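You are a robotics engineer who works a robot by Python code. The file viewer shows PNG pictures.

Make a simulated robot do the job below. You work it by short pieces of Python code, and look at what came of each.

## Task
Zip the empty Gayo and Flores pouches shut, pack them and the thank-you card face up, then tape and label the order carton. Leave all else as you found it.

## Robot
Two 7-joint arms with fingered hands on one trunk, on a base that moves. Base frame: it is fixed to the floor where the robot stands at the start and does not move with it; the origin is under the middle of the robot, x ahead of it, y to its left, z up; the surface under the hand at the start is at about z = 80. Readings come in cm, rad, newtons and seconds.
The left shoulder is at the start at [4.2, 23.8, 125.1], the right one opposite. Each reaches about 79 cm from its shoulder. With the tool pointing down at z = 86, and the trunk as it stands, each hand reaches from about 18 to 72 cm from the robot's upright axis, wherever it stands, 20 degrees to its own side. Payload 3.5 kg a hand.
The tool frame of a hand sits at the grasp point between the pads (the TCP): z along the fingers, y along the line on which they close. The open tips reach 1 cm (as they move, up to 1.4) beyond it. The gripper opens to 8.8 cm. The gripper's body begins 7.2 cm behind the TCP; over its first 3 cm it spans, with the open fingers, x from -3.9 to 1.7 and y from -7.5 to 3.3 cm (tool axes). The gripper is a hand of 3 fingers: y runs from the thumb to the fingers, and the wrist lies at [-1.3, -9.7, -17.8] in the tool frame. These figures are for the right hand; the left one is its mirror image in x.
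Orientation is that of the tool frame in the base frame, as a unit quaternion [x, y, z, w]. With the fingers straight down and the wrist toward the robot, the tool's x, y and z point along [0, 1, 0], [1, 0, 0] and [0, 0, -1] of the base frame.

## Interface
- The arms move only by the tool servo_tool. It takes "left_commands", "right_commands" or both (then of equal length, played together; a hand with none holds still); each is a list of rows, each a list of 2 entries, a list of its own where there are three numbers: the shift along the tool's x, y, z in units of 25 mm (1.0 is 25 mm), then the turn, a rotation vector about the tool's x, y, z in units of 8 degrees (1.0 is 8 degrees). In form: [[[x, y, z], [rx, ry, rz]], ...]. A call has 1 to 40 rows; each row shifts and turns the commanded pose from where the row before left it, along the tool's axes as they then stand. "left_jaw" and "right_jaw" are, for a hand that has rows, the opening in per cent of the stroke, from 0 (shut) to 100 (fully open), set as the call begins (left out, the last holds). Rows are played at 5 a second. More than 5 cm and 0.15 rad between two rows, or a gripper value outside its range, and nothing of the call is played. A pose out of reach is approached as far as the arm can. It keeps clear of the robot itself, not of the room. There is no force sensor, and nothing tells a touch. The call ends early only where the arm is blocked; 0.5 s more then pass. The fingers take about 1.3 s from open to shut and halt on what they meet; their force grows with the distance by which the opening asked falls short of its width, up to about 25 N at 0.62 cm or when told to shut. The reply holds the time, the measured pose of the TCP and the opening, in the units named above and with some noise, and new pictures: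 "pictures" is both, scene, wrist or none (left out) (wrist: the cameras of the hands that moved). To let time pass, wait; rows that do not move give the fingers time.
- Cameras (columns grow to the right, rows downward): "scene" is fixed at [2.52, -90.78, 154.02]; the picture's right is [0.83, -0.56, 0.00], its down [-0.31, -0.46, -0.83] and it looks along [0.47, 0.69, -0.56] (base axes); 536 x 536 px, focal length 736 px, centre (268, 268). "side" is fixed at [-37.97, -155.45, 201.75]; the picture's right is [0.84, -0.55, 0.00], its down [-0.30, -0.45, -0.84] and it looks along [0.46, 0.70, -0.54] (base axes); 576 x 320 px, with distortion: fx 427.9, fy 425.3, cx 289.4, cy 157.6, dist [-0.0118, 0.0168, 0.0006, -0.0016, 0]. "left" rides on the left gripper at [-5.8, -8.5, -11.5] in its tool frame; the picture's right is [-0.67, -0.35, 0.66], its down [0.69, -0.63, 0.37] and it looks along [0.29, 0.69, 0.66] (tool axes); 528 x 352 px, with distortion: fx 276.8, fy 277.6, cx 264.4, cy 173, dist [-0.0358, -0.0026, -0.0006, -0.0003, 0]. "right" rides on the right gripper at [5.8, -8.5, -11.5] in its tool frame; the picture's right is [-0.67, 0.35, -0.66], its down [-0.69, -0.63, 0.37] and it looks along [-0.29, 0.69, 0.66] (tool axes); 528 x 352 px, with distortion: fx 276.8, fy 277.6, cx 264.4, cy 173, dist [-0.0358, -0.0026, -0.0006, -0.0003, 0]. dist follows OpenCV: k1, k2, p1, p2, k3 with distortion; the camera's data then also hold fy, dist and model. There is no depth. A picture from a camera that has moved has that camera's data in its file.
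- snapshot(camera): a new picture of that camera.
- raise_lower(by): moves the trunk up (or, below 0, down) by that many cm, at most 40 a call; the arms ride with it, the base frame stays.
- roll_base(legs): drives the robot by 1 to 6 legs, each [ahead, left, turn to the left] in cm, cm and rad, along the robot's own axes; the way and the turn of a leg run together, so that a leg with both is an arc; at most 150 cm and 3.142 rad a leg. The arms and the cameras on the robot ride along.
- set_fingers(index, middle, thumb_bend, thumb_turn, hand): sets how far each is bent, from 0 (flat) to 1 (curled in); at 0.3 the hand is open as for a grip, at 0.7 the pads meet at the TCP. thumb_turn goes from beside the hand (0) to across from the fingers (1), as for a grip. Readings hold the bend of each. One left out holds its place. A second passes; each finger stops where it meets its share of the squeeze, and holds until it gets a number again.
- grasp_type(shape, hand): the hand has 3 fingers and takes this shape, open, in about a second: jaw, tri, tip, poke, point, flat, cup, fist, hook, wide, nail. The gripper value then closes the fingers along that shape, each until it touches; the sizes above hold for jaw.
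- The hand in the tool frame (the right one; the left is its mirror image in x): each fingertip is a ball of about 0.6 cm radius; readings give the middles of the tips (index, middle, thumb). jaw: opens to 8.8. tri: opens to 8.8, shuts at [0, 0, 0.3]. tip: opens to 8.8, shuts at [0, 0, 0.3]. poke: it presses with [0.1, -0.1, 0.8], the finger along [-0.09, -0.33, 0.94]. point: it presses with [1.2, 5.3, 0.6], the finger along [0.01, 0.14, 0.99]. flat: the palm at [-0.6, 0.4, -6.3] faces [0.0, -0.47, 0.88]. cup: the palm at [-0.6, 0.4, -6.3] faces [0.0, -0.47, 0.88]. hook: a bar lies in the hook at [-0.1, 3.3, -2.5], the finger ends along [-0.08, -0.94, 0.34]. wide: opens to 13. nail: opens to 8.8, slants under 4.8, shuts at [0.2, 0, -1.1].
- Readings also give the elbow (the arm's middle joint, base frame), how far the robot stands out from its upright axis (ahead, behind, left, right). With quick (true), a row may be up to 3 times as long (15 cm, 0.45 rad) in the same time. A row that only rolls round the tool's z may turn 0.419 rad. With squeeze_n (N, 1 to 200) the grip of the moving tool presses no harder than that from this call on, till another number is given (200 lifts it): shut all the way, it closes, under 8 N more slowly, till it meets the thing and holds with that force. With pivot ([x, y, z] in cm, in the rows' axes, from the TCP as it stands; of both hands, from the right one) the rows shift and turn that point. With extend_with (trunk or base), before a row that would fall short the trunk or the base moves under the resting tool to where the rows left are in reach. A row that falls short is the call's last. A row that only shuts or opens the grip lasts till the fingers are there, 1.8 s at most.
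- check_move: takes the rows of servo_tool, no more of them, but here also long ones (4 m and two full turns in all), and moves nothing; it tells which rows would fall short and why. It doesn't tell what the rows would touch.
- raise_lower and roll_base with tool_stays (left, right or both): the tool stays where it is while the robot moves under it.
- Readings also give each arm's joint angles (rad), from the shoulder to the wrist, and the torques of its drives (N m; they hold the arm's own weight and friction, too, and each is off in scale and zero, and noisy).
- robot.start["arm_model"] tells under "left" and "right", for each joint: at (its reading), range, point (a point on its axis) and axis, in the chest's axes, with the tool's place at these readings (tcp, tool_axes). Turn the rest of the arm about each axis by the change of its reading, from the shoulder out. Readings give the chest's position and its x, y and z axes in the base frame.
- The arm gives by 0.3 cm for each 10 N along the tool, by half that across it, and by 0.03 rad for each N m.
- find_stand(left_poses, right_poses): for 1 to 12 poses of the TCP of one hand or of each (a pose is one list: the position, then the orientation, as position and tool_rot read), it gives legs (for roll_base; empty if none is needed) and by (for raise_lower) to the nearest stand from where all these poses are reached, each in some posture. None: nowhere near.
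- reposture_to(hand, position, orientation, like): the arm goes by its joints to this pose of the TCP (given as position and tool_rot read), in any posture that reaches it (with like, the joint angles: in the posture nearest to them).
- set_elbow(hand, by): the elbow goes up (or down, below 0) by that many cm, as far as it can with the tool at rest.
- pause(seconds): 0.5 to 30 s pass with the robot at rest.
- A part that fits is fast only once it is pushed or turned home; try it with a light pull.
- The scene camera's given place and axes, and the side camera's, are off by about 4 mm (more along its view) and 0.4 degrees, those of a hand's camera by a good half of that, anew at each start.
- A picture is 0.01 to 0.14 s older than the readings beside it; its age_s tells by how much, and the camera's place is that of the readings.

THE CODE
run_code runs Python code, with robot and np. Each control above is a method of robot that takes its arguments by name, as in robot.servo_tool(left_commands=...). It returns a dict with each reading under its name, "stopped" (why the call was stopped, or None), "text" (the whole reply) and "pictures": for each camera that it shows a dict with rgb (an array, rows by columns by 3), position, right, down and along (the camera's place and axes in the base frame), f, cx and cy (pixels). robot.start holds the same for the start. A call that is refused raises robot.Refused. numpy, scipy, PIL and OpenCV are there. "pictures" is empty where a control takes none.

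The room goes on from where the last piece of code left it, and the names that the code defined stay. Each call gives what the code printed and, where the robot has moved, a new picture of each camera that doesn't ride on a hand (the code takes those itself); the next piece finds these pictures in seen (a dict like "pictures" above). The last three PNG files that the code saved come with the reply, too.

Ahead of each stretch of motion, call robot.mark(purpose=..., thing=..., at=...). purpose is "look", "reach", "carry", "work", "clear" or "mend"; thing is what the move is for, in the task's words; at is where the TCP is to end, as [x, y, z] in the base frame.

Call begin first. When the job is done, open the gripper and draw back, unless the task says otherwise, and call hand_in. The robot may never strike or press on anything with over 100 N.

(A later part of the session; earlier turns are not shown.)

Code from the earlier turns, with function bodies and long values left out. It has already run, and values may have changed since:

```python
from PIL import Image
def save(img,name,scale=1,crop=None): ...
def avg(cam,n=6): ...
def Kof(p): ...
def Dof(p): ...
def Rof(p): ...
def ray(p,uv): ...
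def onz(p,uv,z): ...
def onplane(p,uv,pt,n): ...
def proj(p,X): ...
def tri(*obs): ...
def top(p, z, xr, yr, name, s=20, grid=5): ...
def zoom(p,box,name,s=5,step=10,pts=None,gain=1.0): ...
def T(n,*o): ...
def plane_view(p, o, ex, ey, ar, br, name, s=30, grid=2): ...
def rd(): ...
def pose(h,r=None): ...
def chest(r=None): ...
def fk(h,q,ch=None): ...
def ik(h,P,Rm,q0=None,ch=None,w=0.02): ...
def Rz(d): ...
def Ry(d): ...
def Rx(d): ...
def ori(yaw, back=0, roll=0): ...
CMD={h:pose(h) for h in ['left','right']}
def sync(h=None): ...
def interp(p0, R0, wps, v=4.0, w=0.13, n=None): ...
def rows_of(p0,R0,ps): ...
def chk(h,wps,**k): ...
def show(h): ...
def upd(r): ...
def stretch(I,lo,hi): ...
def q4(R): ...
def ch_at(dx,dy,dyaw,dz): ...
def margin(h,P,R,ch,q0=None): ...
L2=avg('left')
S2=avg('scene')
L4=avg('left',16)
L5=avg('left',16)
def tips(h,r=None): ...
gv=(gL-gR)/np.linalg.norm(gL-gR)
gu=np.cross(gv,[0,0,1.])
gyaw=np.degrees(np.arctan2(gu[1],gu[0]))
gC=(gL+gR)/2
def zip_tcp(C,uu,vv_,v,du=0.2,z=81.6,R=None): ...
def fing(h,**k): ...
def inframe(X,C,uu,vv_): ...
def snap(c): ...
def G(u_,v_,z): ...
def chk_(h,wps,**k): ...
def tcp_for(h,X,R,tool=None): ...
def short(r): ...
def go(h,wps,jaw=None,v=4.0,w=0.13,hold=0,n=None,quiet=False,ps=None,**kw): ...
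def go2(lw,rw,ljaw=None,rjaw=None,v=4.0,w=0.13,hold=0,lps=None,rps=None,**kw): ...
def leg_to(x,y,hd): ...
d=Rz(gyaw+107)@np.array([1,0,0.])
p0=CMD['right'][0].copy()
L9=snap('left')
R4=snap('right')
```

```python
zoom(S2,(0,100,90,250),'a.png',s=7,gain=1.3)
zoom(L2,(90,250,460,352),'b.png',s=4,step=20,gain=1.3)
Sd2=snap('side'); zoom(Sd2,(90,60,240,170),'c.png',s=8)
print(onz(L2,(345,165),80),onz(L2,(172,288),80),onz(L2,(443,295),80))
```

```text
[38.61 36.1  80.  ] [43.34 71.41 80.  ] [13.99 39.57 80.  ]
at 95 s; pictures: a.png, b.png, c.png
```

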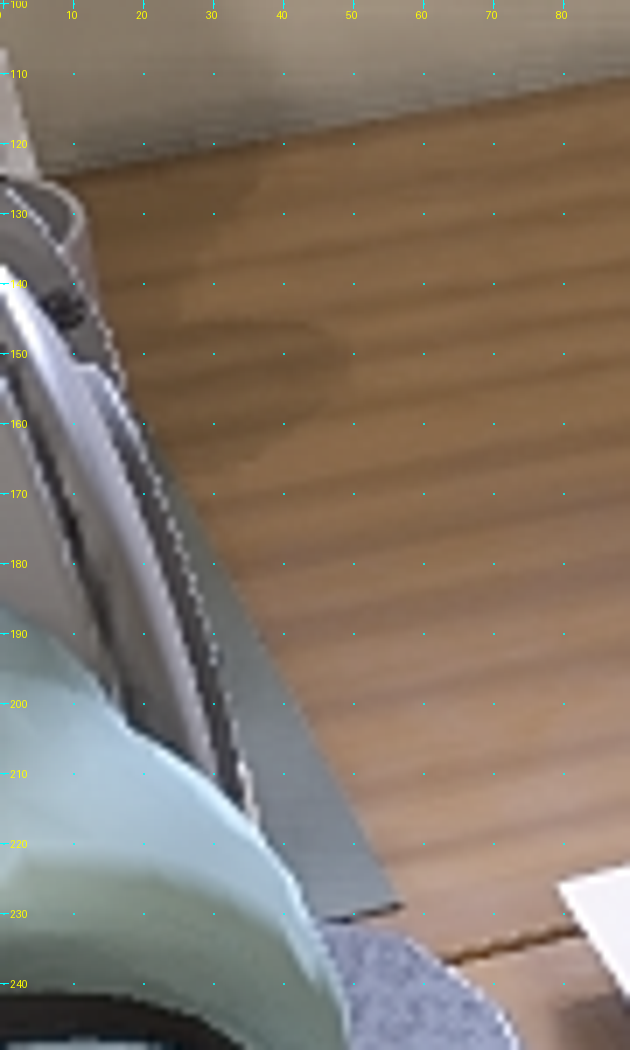

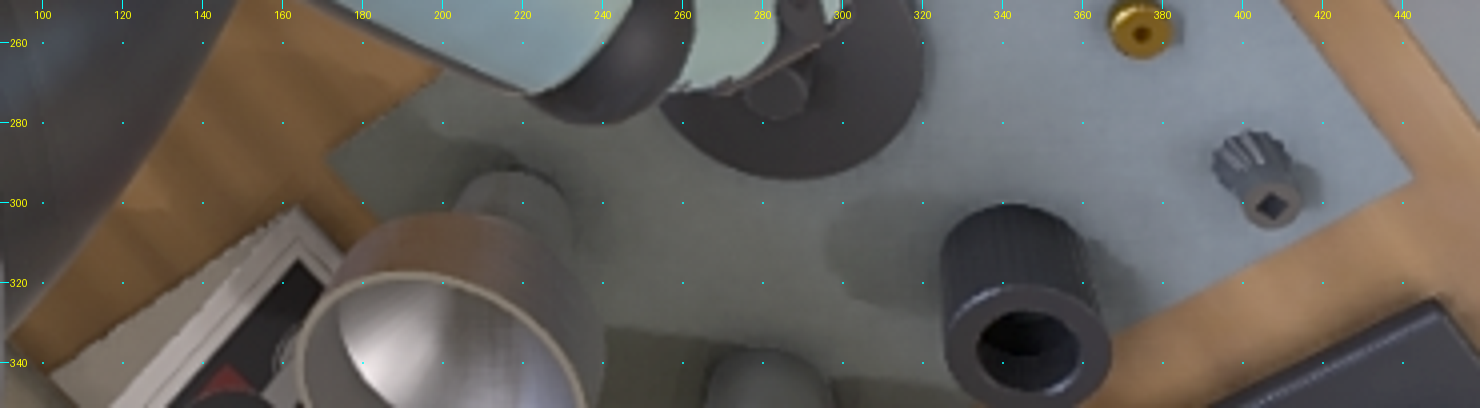

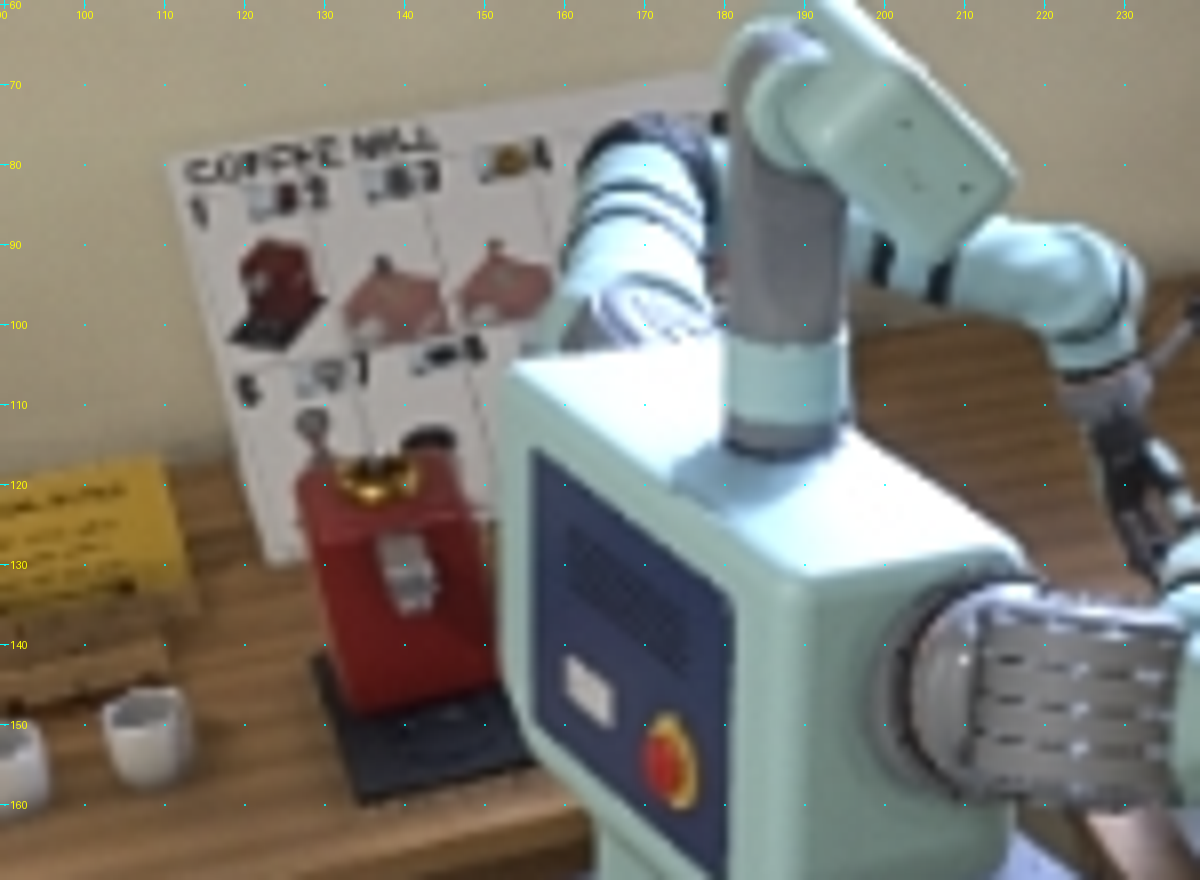

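```python
XL=G(-1.7,1.7,82.9)
RLP=ori(-70,-28)
robot.mark(purpose='reach',thing='Gayo pouch zip',at=XL.tolist())
wp=[((54,36,92),ori(60,30)),((55,34,93),ori(-20,0)),(tcp_for('left',XL+[0,3,6],RLP),RLP)]
print(chk_('left',wp))
r=upd(robot.grasp_type(shape='poke',hand='left'))
go('left',wp,w=0.145)
L9=snap('left'); save(L9['rgb'],'a.png',2.5)
I=plane_view(L9,G(-6,3,82.5),-gv,gu,(-12,14),(-17,9),'b.png',s=40,grid=1)
```

```text
every row is in reach
left t 101.6 pos [55.56 27.35 89.28] err [-0.17  0.03  0.24] rot err deg [-0.02 -0.47  0.06] w 0.0 bend [0.71, 0.93, 1.0, 1.0] tips [[-0.19, 0.2, 0.28], [0.71, -0.37, -4.03], [-0.52, -0.3, -3.56]] 
  q [0.7, 1.182, -0.616, 1.775, 2.482, -0.946, -0.918] tq [9.65, 9.51, 5.37, 1.84, 0.25, 0.42, 0.09] elbow [24.05, 54.3, 102.27] stopped None
at 102 s; pictures: scene, side, a.png, b.png
```

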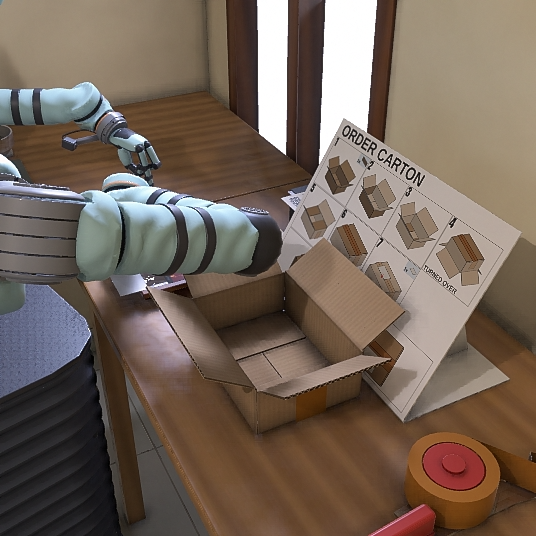

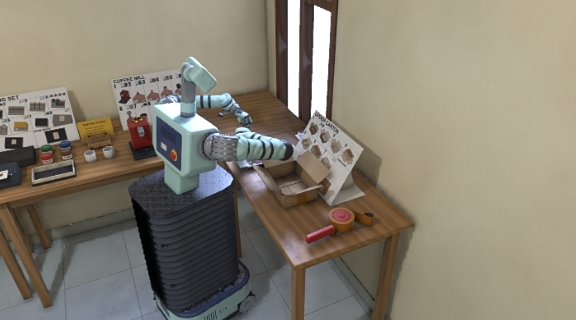

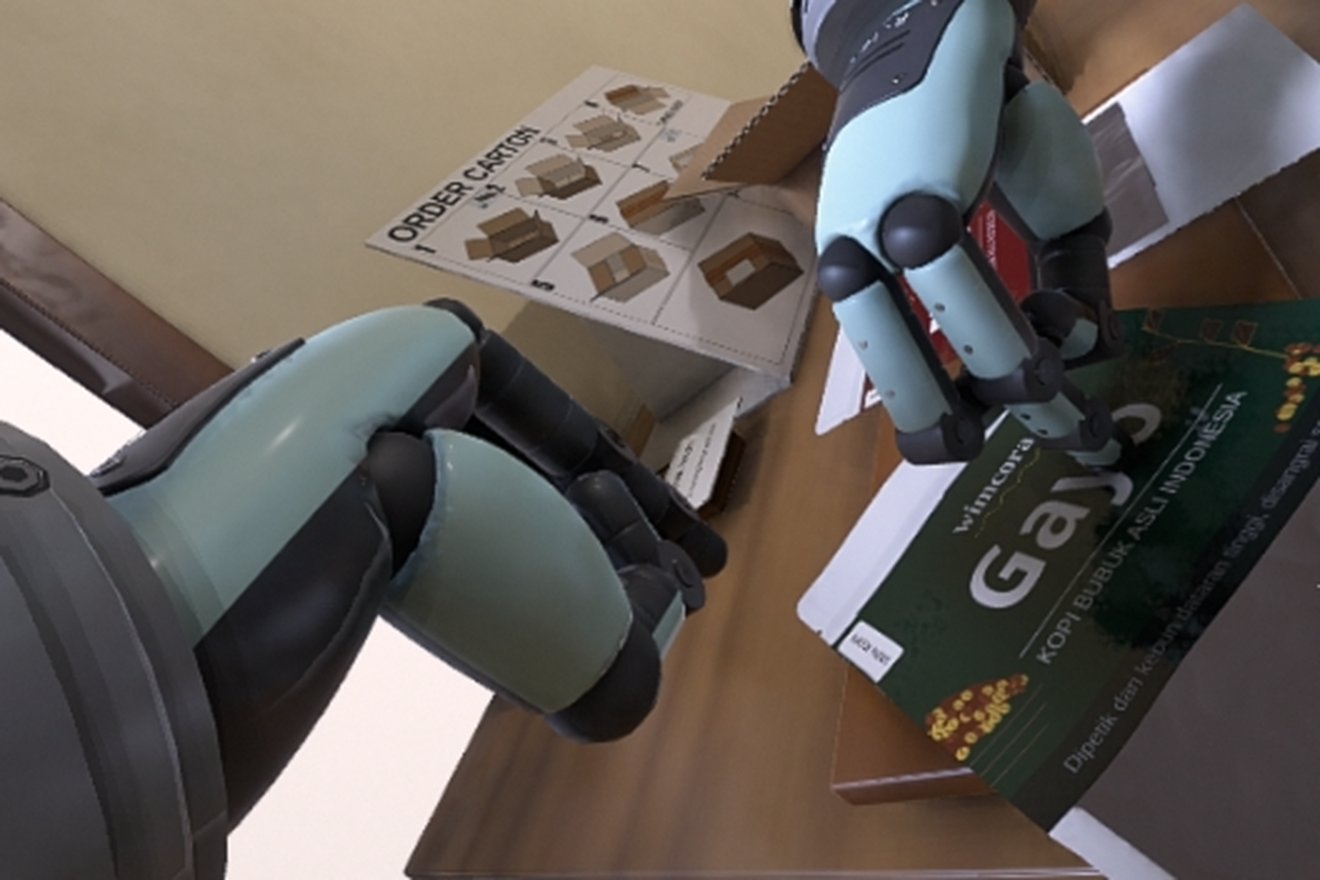

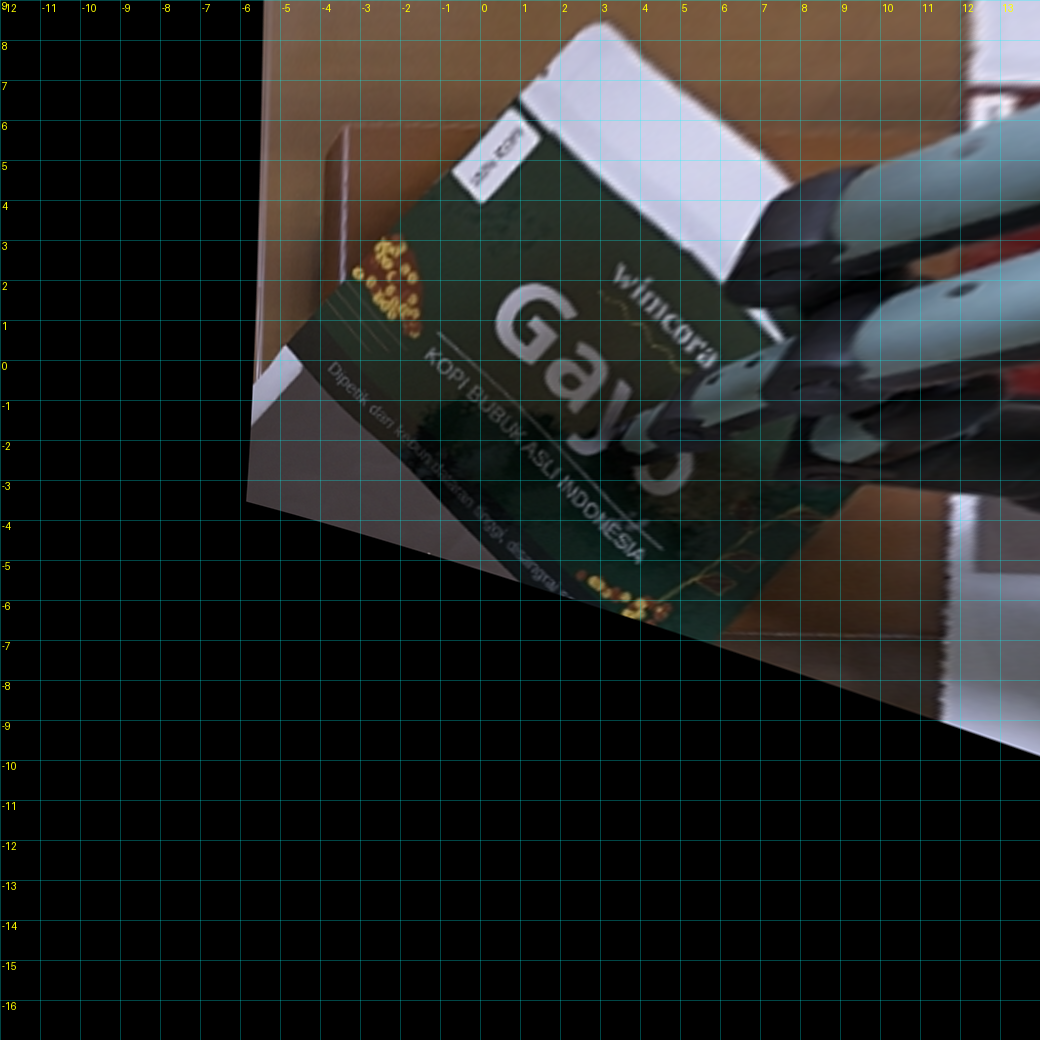

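```python
L9=snap('left'); R4=snap('right')
zoom(L9,(300,110,528,352),'a.png',s=5,gain=1.5)
zoom(R4,(0,0,400,352),'b.png',s=3,step=20,gain=1.5)
for z in (82.5,82.75,83.0):
    print(z,inframe(onz(L9,(333.5,315),z),gC,gu,gv),inframe(onz(L4,(313.5,224.3),z),gC,gu,gv),inframe(onz(L5,(330.5,306.5),z),gC,gu,gv))
print(L9['position'],inframe(tips('right')[0],gC,gu,gv))
```

```text
82.5 [-0.26  6.42 82.5 ] [-0.78  6.71 82.5 ] [-0.66  6.68 82.5 ]
82.75 [-0.51  6.56 82.75] [-0.7   6.63 82.75] [-0.46  6.54 82.75]
83.0 [-0.75  6.71 83.  ] [-0.61  6.55 83.  ] [-0.27  6.4  83.  ]
[45.81 37.41 95.32] [-8.7   0.1  83.34]
at 102 s; pictures: a.png, b.png
```

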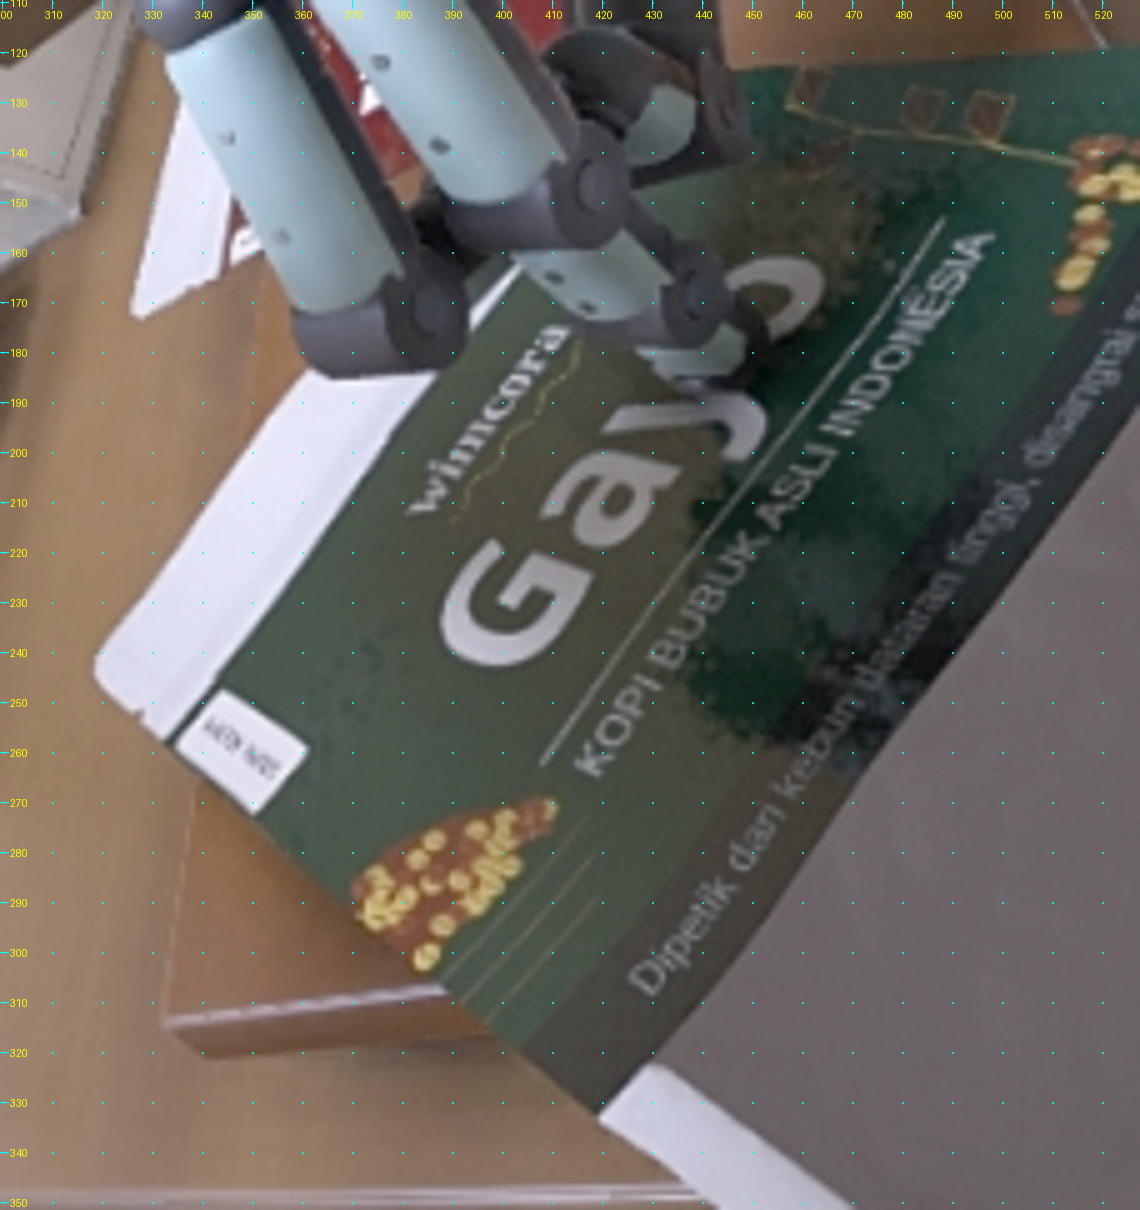

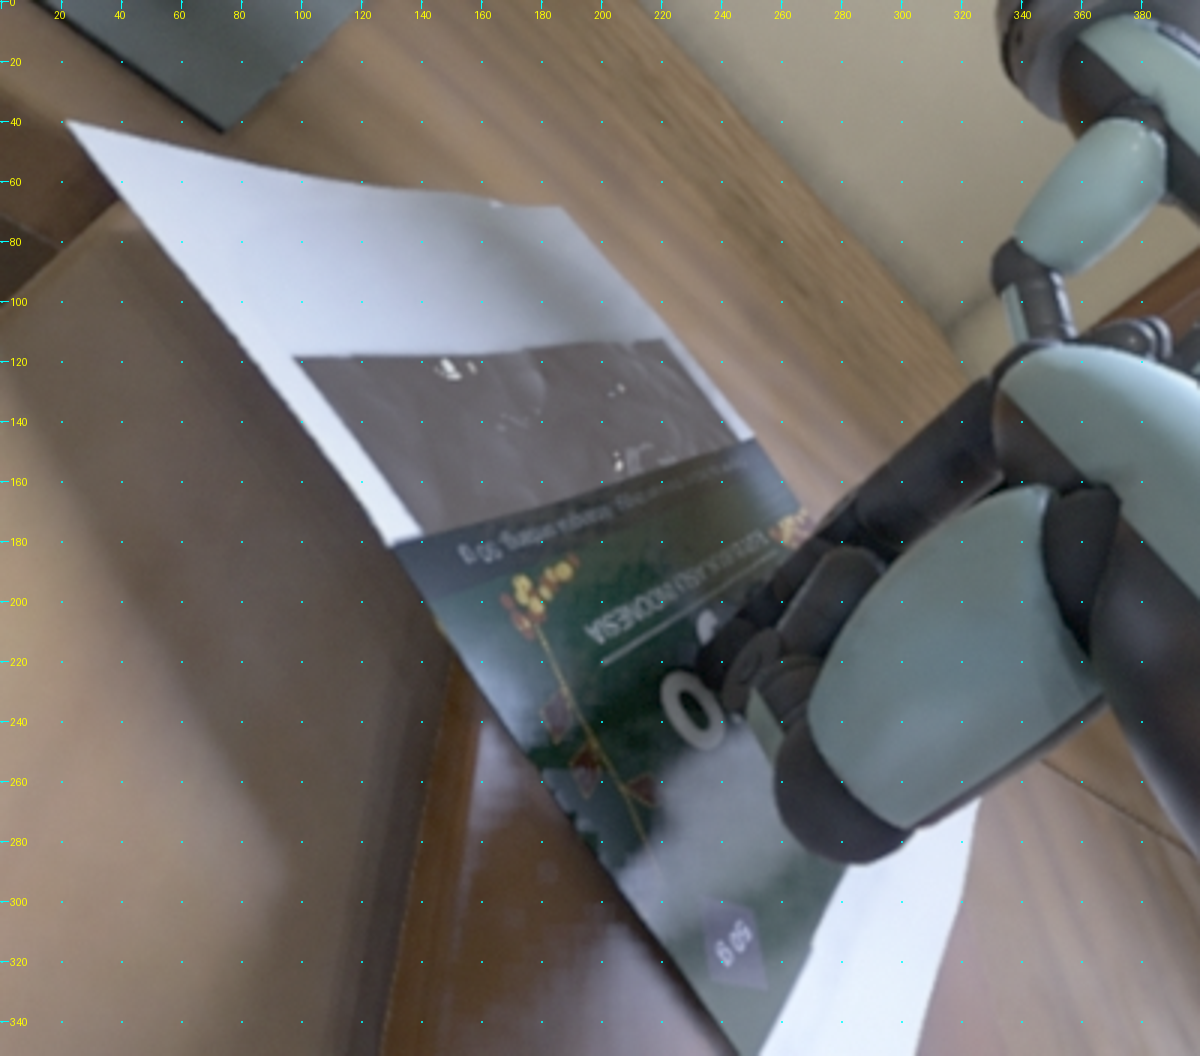

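```python
ZP=82.9
wl=onz(L9,(332.5,258),ZP); wm=onz(L9,(403,163.5),ZP)
pv=(wl-wm)/np.linalg.norm(wl-wm); pu=np.cross(pv,[0,0,1.]); print(inframe(wl,gC,gu,gv),np.degrees(np.arctan2(pu[1],pu[0]))-gyaw)
XL=wl-pv*3.2+pu*0.45; print(inframe(XL,gC,gu,gv))
TL=np.array([-0.19,0.2,0.28])
XL[2]=83.3
go('left',[(tcp_for('left',XL+[0,0,1.5],RLP,TL),RLP,2.0),(tcp_for('left',XL,RLP,TL),RLP,0.5)])
print(inframe(tips('left')[0],gC,gu,gv),inframe(tips('right')[0],gC,gu,gv))
L9=snap('left'); save(L9['rgb'],'a.png',2.5)
```

```text
[ 0.12  2.47 82.9 ] -42.59912796393909
[-1.71 -0.19 82.9 ]
left t 104.1 pos [55.29 22.58 83.64] err [-0.15 -0.06  0.19] rot err deg [ 0.06 -0.28  0.26] w 0.0 bend [0.71, 0.93, 1.0, 1.0] tips [[-0.21, -0.04, 0.22], [0.71, -0.37, -4.03], [-0.52, -0.3, -3.56]] 
  q [0.691, 1.052, -0.733, 1.768, 2.309, -0.803, -0.953] tq [8.72, 7.91, 5.03, 2.16, 0.16, 0.24, -0.01] elbow [25.15, 52.38, 98.94] stopped None
[-1.97 -0.06 83.43] [-8.91 -0.29 83.45]
at 104 s; pictures: scene, side, a.png
```

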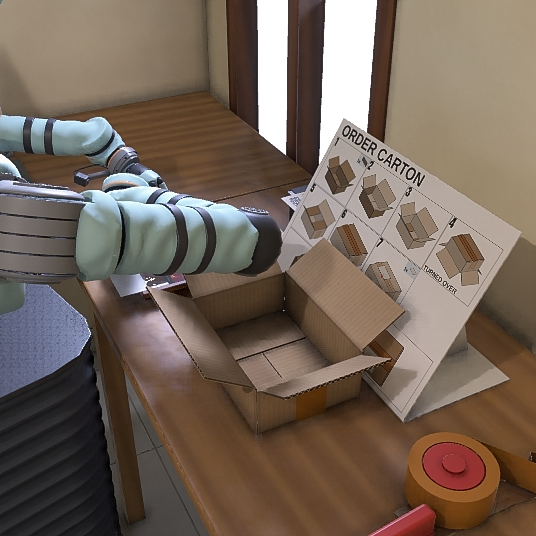

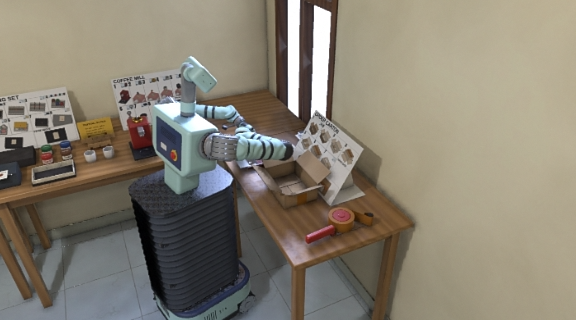

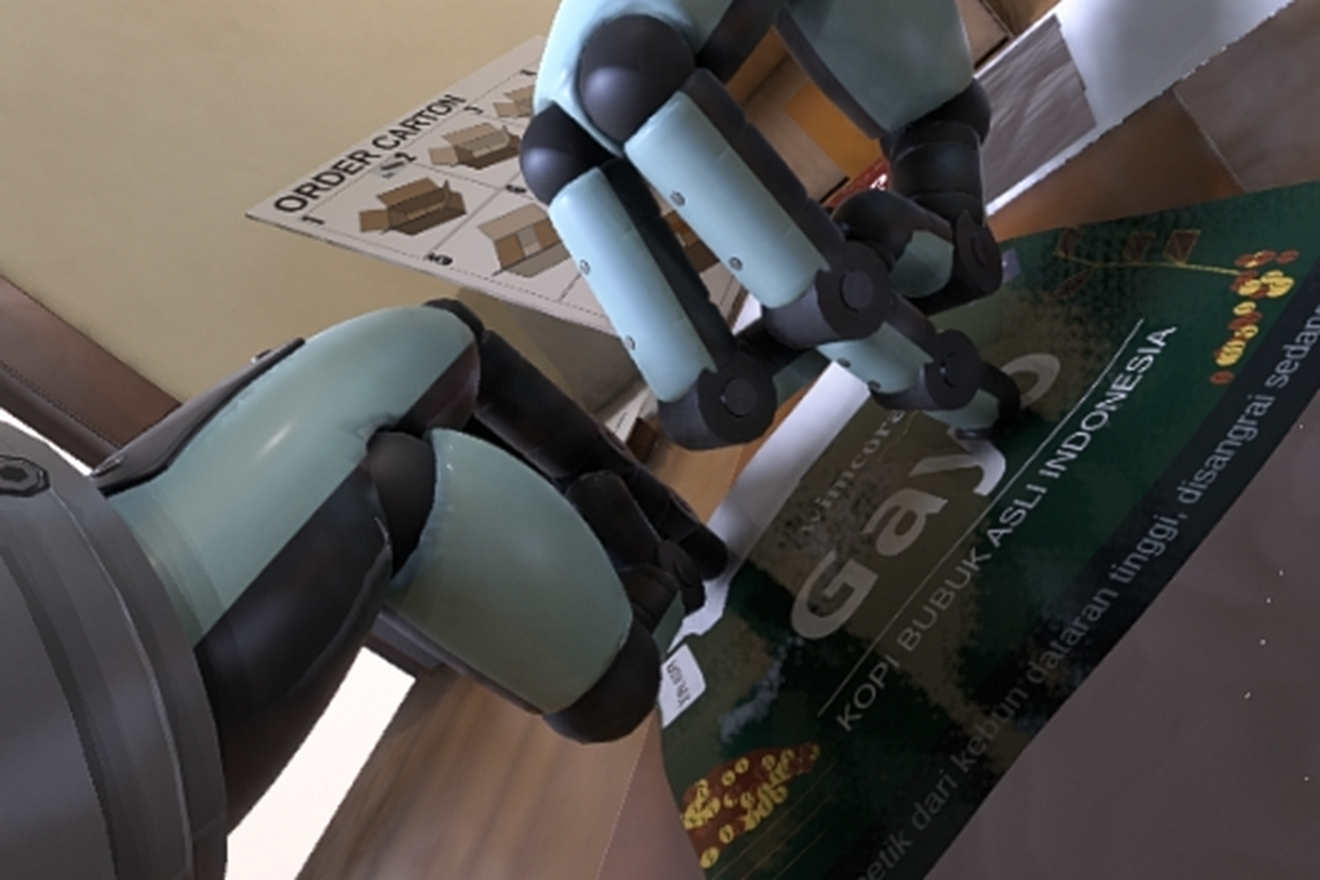

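```python
a0=inframe(tips('left')[0],gC,gu,gv)[:2]; b0=inframe(tips('right')[0],gC,gu,gv)[:2]
pl,pr=CMD['left'][0].copy(),CMD['right'][0].copy()
lps=[(pl+[0,0,-0.15],RLP)]; rps=[(pr.copy(),CMD['right'][1])]
for i in range(1,9):
    s=i/8; b=b0+(np.array([-7.4,-1.7])-b0)*s; a=b+Rz(42*s)[:2,:2]@(a0-b0)
    lps.append((pl+[0,0,-0.15]+gu*(a-a0)[0]+gv*(a-a0)[1],RLP)); rps.append((pr+gu*(b-b0)[0]+gv*(b-b0)[1],CMD['right'][1]))
robot.mark(purpose='mend',thing='Gayo pouch',at=lps[-1][0].tolist())
go2(None,None,lps=lps,rps=rps)
print(inframe(tips('left')[0],gC,gu,gv),inframe(tips('right')[0],gC,gu,gv))
L9=snap('left'); save(L9['rgb'],'a.png',2.5); R4=snap('right')
J=Image.new('RGB',(1440,880))
J.paste(plane_view(L9,G(0,0,ZP),-gv,gu,(-9,9),(-20,2),None,s=40,grid=1),(0,0)); J.paste(plane_view(R4,G(0,0,ZP),-gv,gu,(-9,9),(-20,2),None,s=40,grid=1),(720,0)); J.save('b.png')
```

```text
left t 106.4 pos [54.99 25.76 83.76] err [-0.36 -0.08  0.46] rot err deg [-0.13 -0.49  0.06] w 0.0 bend [0.7, 0.93, 1.0, 1.0] tips [[-0.18, 0.0, 0.36], [0.71, -0.37, -4.03], [-0.52, -0.3, -3.56]] 
  q [0.642, 1.08, -0.663, 1.721, 2.41, -0.895, -1.019] tq [7.0, 9.55, 3.44, 1.08, -0.33, -0.39, 0.04] elbow [23.92, 52.99, 99.05] stopped None
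right t 106.4 pos [50.18 21.9  83.58] err [0.11 0.03 0.18] rot err deg [-0.12  0.16 -0.09] w 0.01 bend [0.75, 0.93, 1.0, 1.0] tips [[0.39, -0.93, -0.22], [-0.73, -0.27, -3.89], [0.49, -0.3, -3.48]] 
  q [1.328, 0.469, -1.443, 1.888, 0.532, -0.972, 1.422] tq [9.41, 1.64, 5.33, 1.39, 0.11, -0.22, -0.08] elbow [48.51, -19.98, 102.17] stopped None
[-2.53  3.   83.44] [-7.55 -1.85 83.47]
at 107 s; pictures: scene, side, a.png, b.png
```

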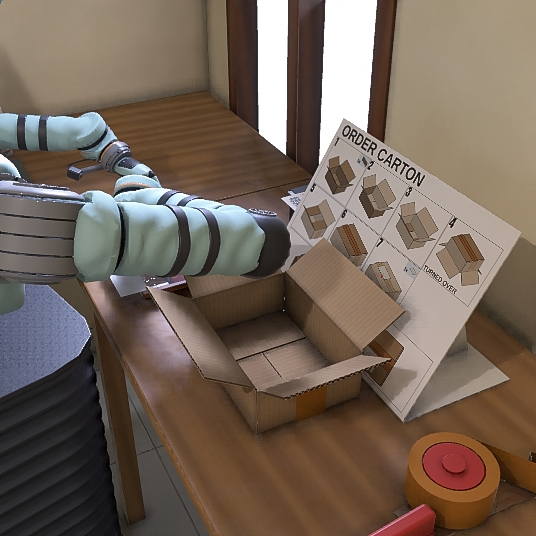

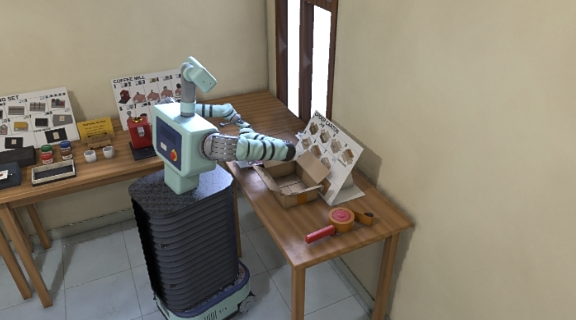

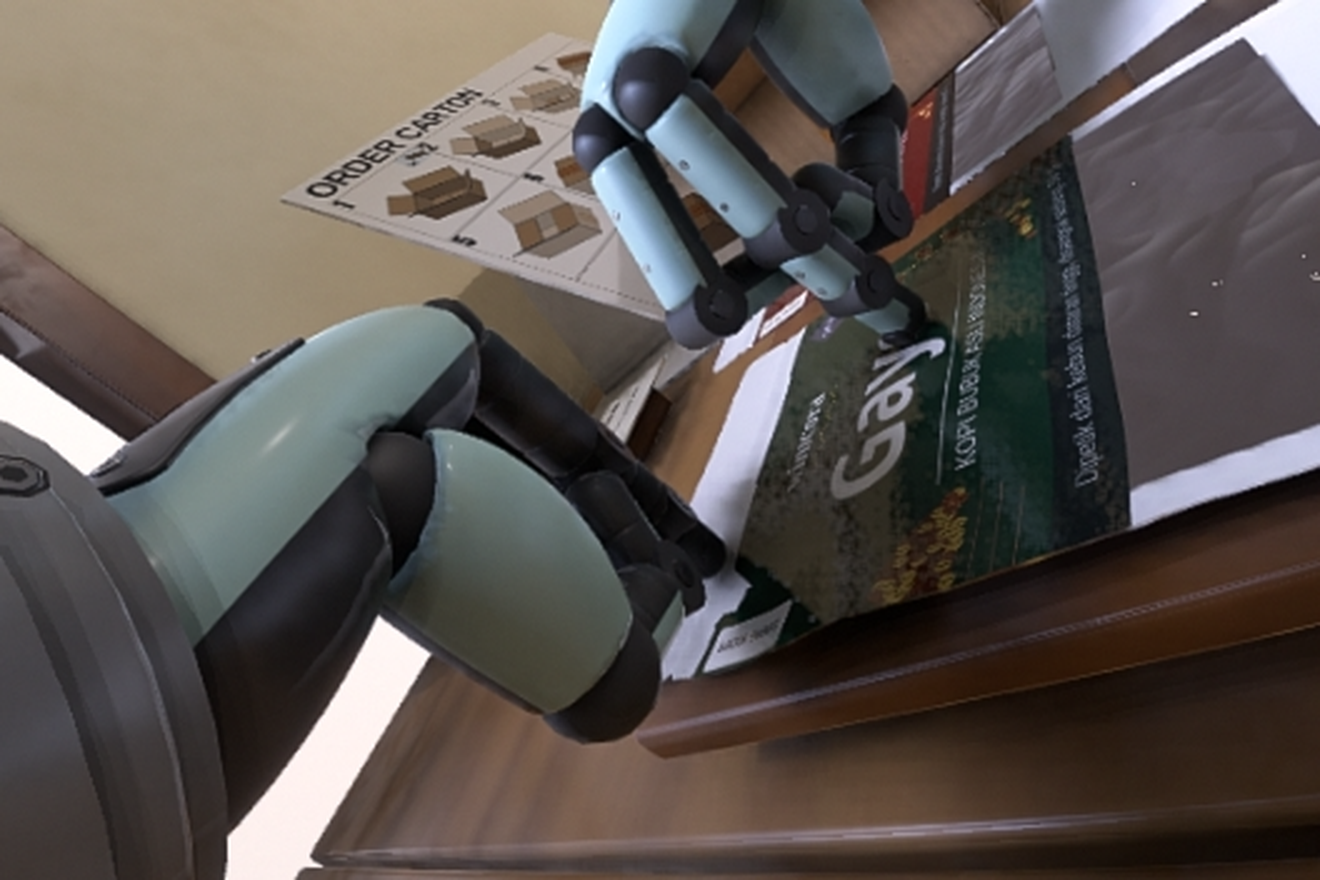

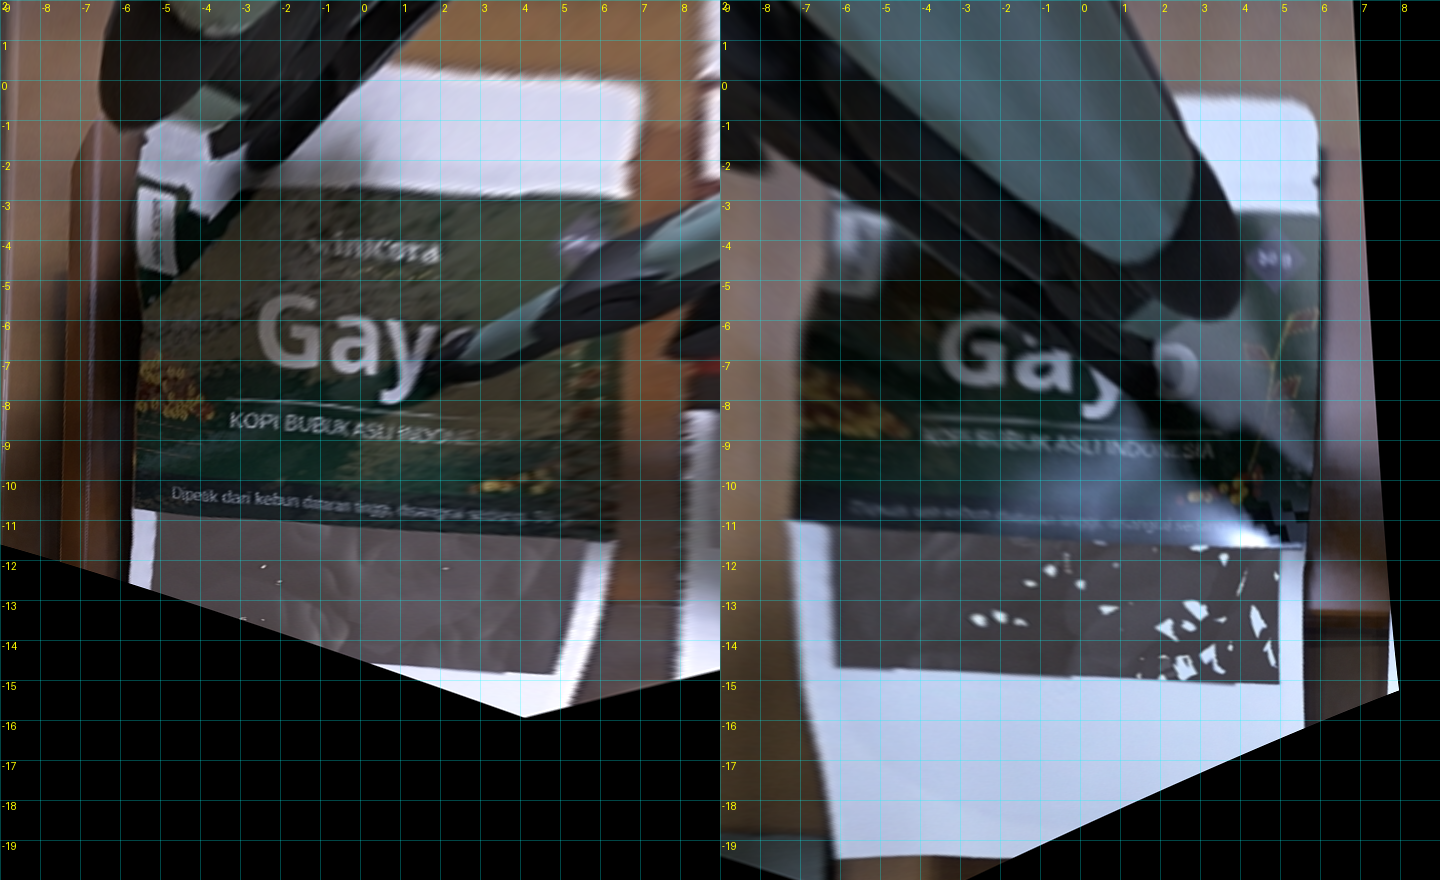

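```python
TR=np.array([0.2,0.02,0.17])
def zl(v_): return G(-2.42+0.028*v_,v_,0)   # zip line of Gayo
RP=ori(65,-20)
A=zl(-1.0); 
pl=CMD['left'][0].copy(); pr=CMD['right'][0].copy()
rw=[(pr+[0,0,1.2],None,1.2),(tcp_for('right',A+[0,0,84.6],RP,TR),RP,2.0),(tcp_for('right',A+[0,0,83.45],RP,TR),RP,0.6),(tcp_for('right',A+[0,0,82.9],RP,TR),RP,0.3)]
robot.mark(purpose='work',thing='Gayo pouch zip',at=rw[-1][0].tolist())
go2([(pl+[0,0,-0.25],None)],rw)
print(inframe(tips('left')[0],gC,gu,gv),inframe(tips('right')[0],gC,gu,gv))
def both(C=None,uu=None,vv_=None,br=(-10,3),name='b.png'):
    global L9,R4
    C=G(0,0,ZP) if C is None else C; uu=gu if uu is None else uu; vv_=gv if vv_ is None else vv_
    L9=snap('left'); R4=snap('right')
    H=int((br[1]-br[0])*40); J=Image.new('RGB',(1440,H+480))
    J.paste(plane_view(L9,C,-vv_,uu,(-9,9),br,None,s=40,grid=1),(0,0)); J.paste(plane_view(R4,C,-vv_,uu,(-9,9),br,None,s=40,grid=1),(720,0))
    J.paste(Image.fromarray(L9['rgb']).resize((720,480),Image.LANCZOS),(0,H)); J.paste(Image.fromarray(R4['rgb']).resize((720,480),Image.LANCZOS),(720,H)); J.save(name)
both()
```

```text
left t 108.7 pos [55.06 25.85 83.71] err [-0.29  0.01  0.66] rot err deg [-0.11 -0.6   0.08] w 0.0 bend [0.71, 0.93, 1.0, 1.0] tips [[-0.23, -0.16, 0.23], [0.71, -0.37, -4.03], [-0.5, -0.3, -3.43]] 
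  q [0.642, 1.08, -0.661, 1.717, 2.41, -0.897, -1.019] tq [5.51, 7.39, 1.99, 0.32, -0.87, -0.21, -0.12] elbow [24.04, 53.04, 99.48] stopped None
right t 108.7 pos [54.57 21.55 83.79] err [-0.13  0.15  0.74] rot err deg [0.34 0.22 0.07] w 0.01 bend [0.7, 0.93, 1.0, 1.0] tips [[0.2, 0.12, 0.26], [-0.73, -0.27, -3.89], [0.49, -0.3, -3.48]] 
  q [1.4, 0.52, -1.475, 1.751, 0.572, -0.702, 1.267] tq [6.39, 2.04, 0.49, 0.18, 0.83, -0.64, -0.18] elbow [49.65, -20.6, 104.57] stopped None
[-2.61  3.25 83.43] [-2.55 -0.75 83.59]
at 109 s; pictures: scene, side, b.png
```

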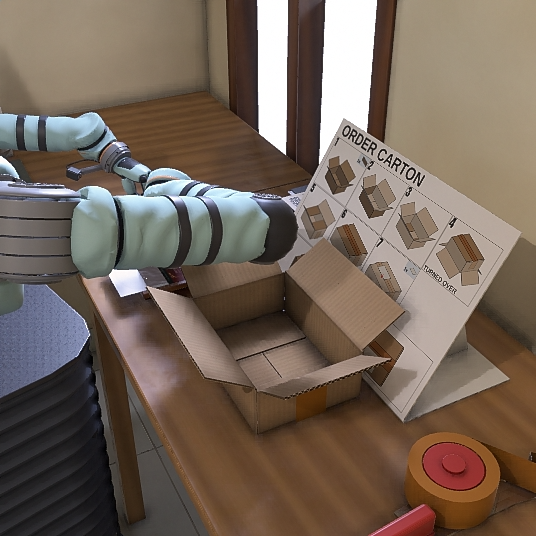

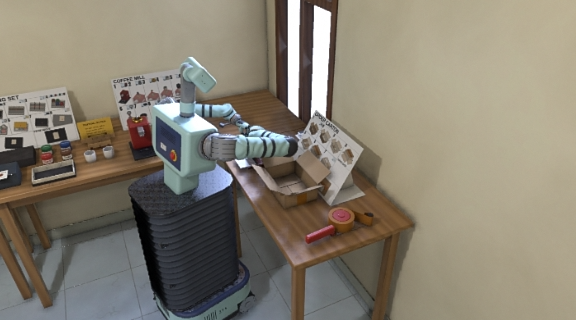

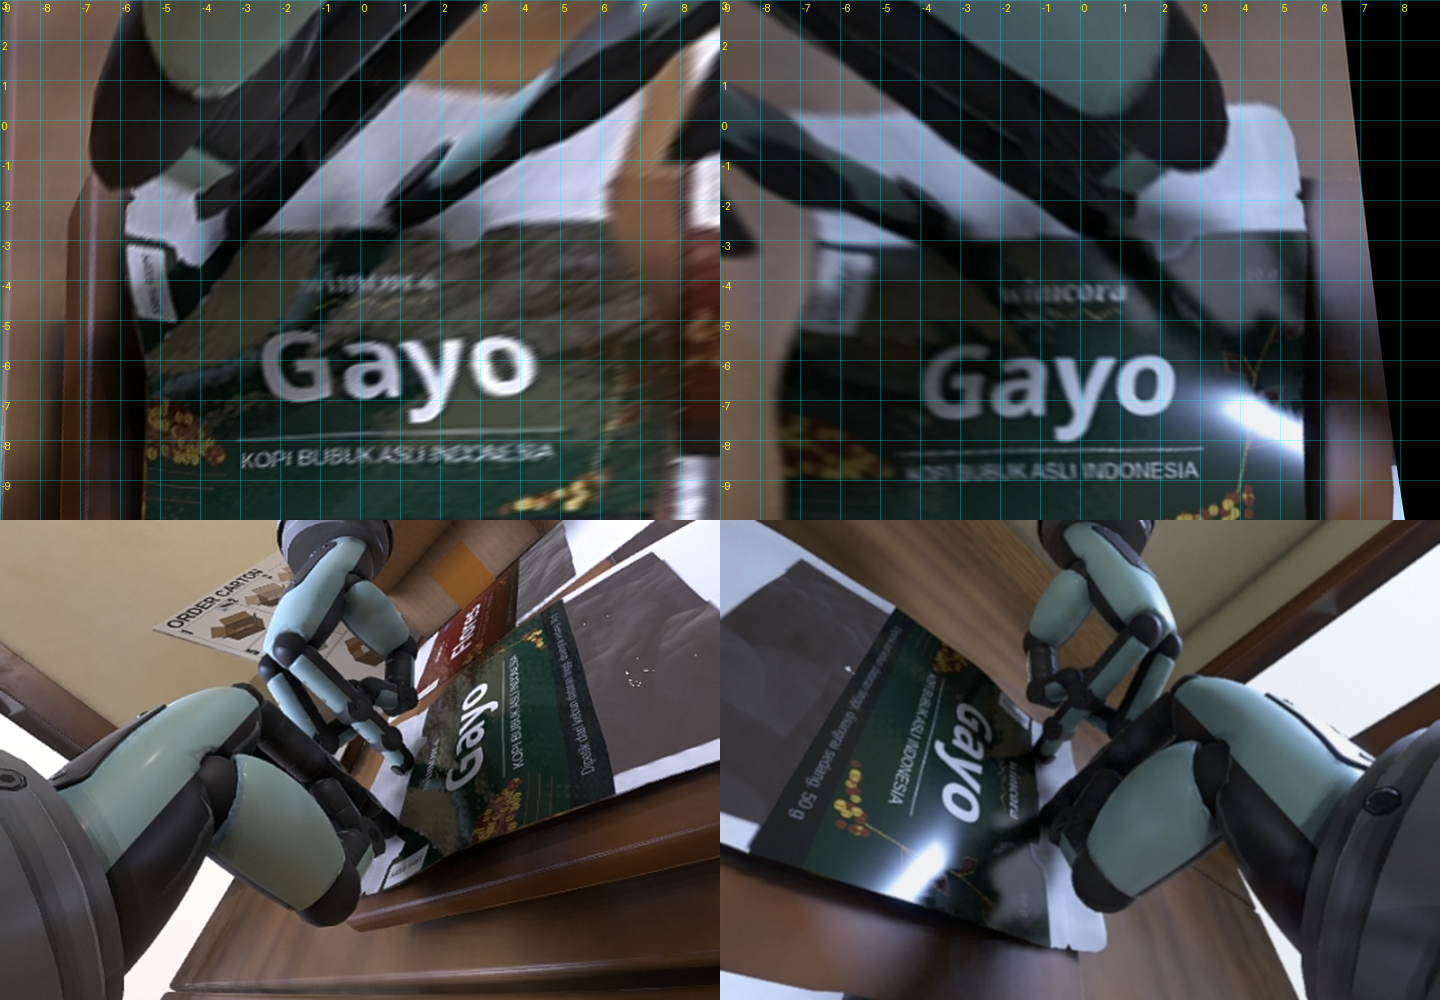

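```python
pl=CMD['left'][0].copy(); pr=CMD['right'][0].copy()
rw=[(pr+[0,0,0.05],None),(pr+[0,0,0.05]-gv*4.6+gu*0.25,None,0.5)]
go2([(pl+[0,0,-0.3],None)],rw)
print(inframe(tips('left')[0],gC,gu,gv),inframe(tips('right')[0],gC,gu,gv))
both()
```

```text
left t 114.2 pos [55.17 25.7  83.5 ] err [-0.18 -0.14  0.75] rot err deg [-0.28 -0.26  0.11] w 0.0 bend [0.67, 0.93, 1.0, 1.0] tips [[-0.08, 0.43, 0.42], [0.71, -0.37, -4.03], [-0.49, -0.28, -3.48]] 
  q [0.641, 1.073, -0.661, 1.712, 2.414, -0.901, -1.021] tq [3.35, 10.78, 0.53, -1.65, -1.91, -1.15, -0.18] elbow [24.34, 53.07, 98.79] stopped None
right t 114.2 pos [54.45 16.94 83.73] err [-0.01  0.14  0.63] rot err deg [ 0.54 -0.02 -0.21] w 0.01 bend [0.67, 0.93, 1.0, 1.0] tips [[0.09, 0.39, 0.35], [-0.73, -0.27, -3.89], [0.49, -0.3, -3.48]] 
  q [1.349, 0.658, -1.464, 1.881, 0.545, -0.691, 1.251] tq [7.02, 2.91, 0.69, 0.89, 0.94, -0.67, -0.17] elbow [49.1, -24.92, 104.28] stopped None
[-2.08  2.63 83.33] [-1.99 -5.11 83.54]
at 114 s; pictures: scene, side, b.png
```

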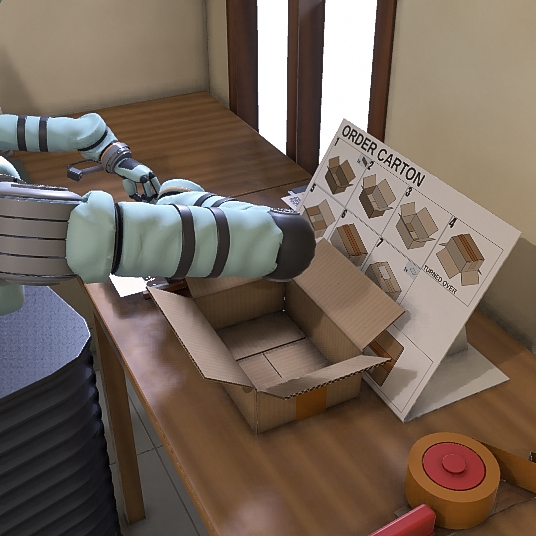

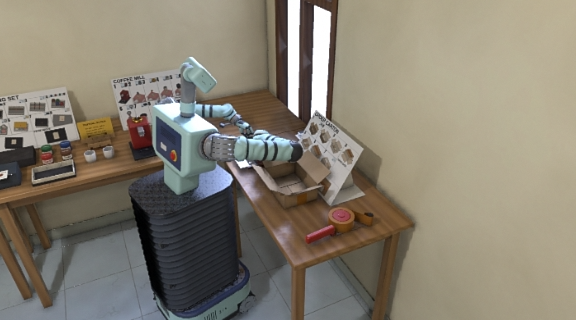

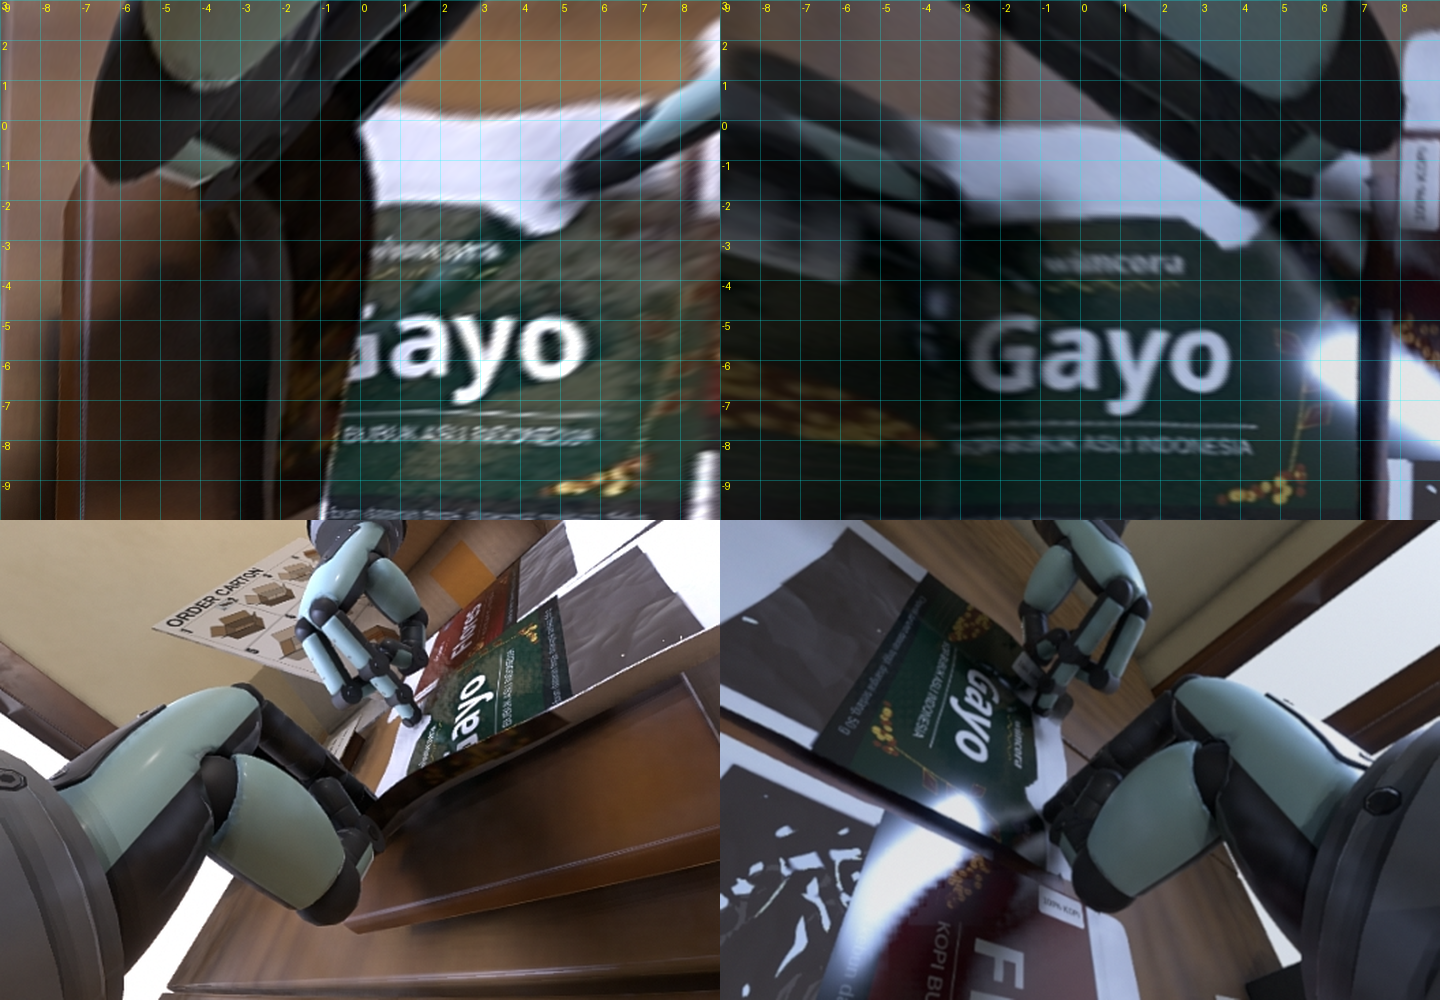

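```python
pl=CMD['left'][0].copy(); pr=CMD['right'][0].copy()
lps=[(pl,RLP)]*3+interp(pl,RLP,[(pl+[0,0,1.0],None,0.5),(pl+[0,0,3.0],None,1.0)])
rps=interp(pr,RP,[(pr-gv*1.1,None,0.55)])
go2(None,None,lps=lps,rps=rps)
print(inframe(tips('left')[0],gC,gu,gv),inframe(tips('right')[0],gC,gu,gv))
both()
```

```text
left t 118.8 pos [55.2  25.85 85.95] err [-0.15  0.01  0.2 ] rot err deg [ 0.27 -0.02  0.19] w 0.0 bend [0.71, 0.93, 1.0, 1.0] tips [[-0.16, 0.0, 0.34], [0.71, -0.37, -4.03], [-0.49, -0.28, -3.48]] 
  q [0.668, 1.122, -0.651, 1.766, 2.41, -0.897, -0.951] tq [8.46, 8.93, 5.48, 2.09, 0.33, 0.23, 0.03] elbow [24.24, 53.68, 100.31] stopped None
right t 118.8 pos [54.47 15.87 83.69] err [0.12 0.16 0.59] rot err deg [ 0.52 -0.13 -0.23] w 0.01 bend [0.7, 0.93, 1.0, 1.0] tips [[0.17, 0.15, 0.27], [-0.73, -0.27, -3.89], [0.49, -0.3, -3.48]] 
  q [1.335, 0.698, -1.461, 1.92, 0.536, -0.691, 1.248] tq [6.61, 2.01, 0.16, 1.29, 1.17, -0.43, -0.08] elbow [48.63, -26.38, 104.47] stopped None
[-2.32  3.13 85.65] [-2.01 -6.38 83.49]
at 119 s; pictures: scene, side, b.png
```

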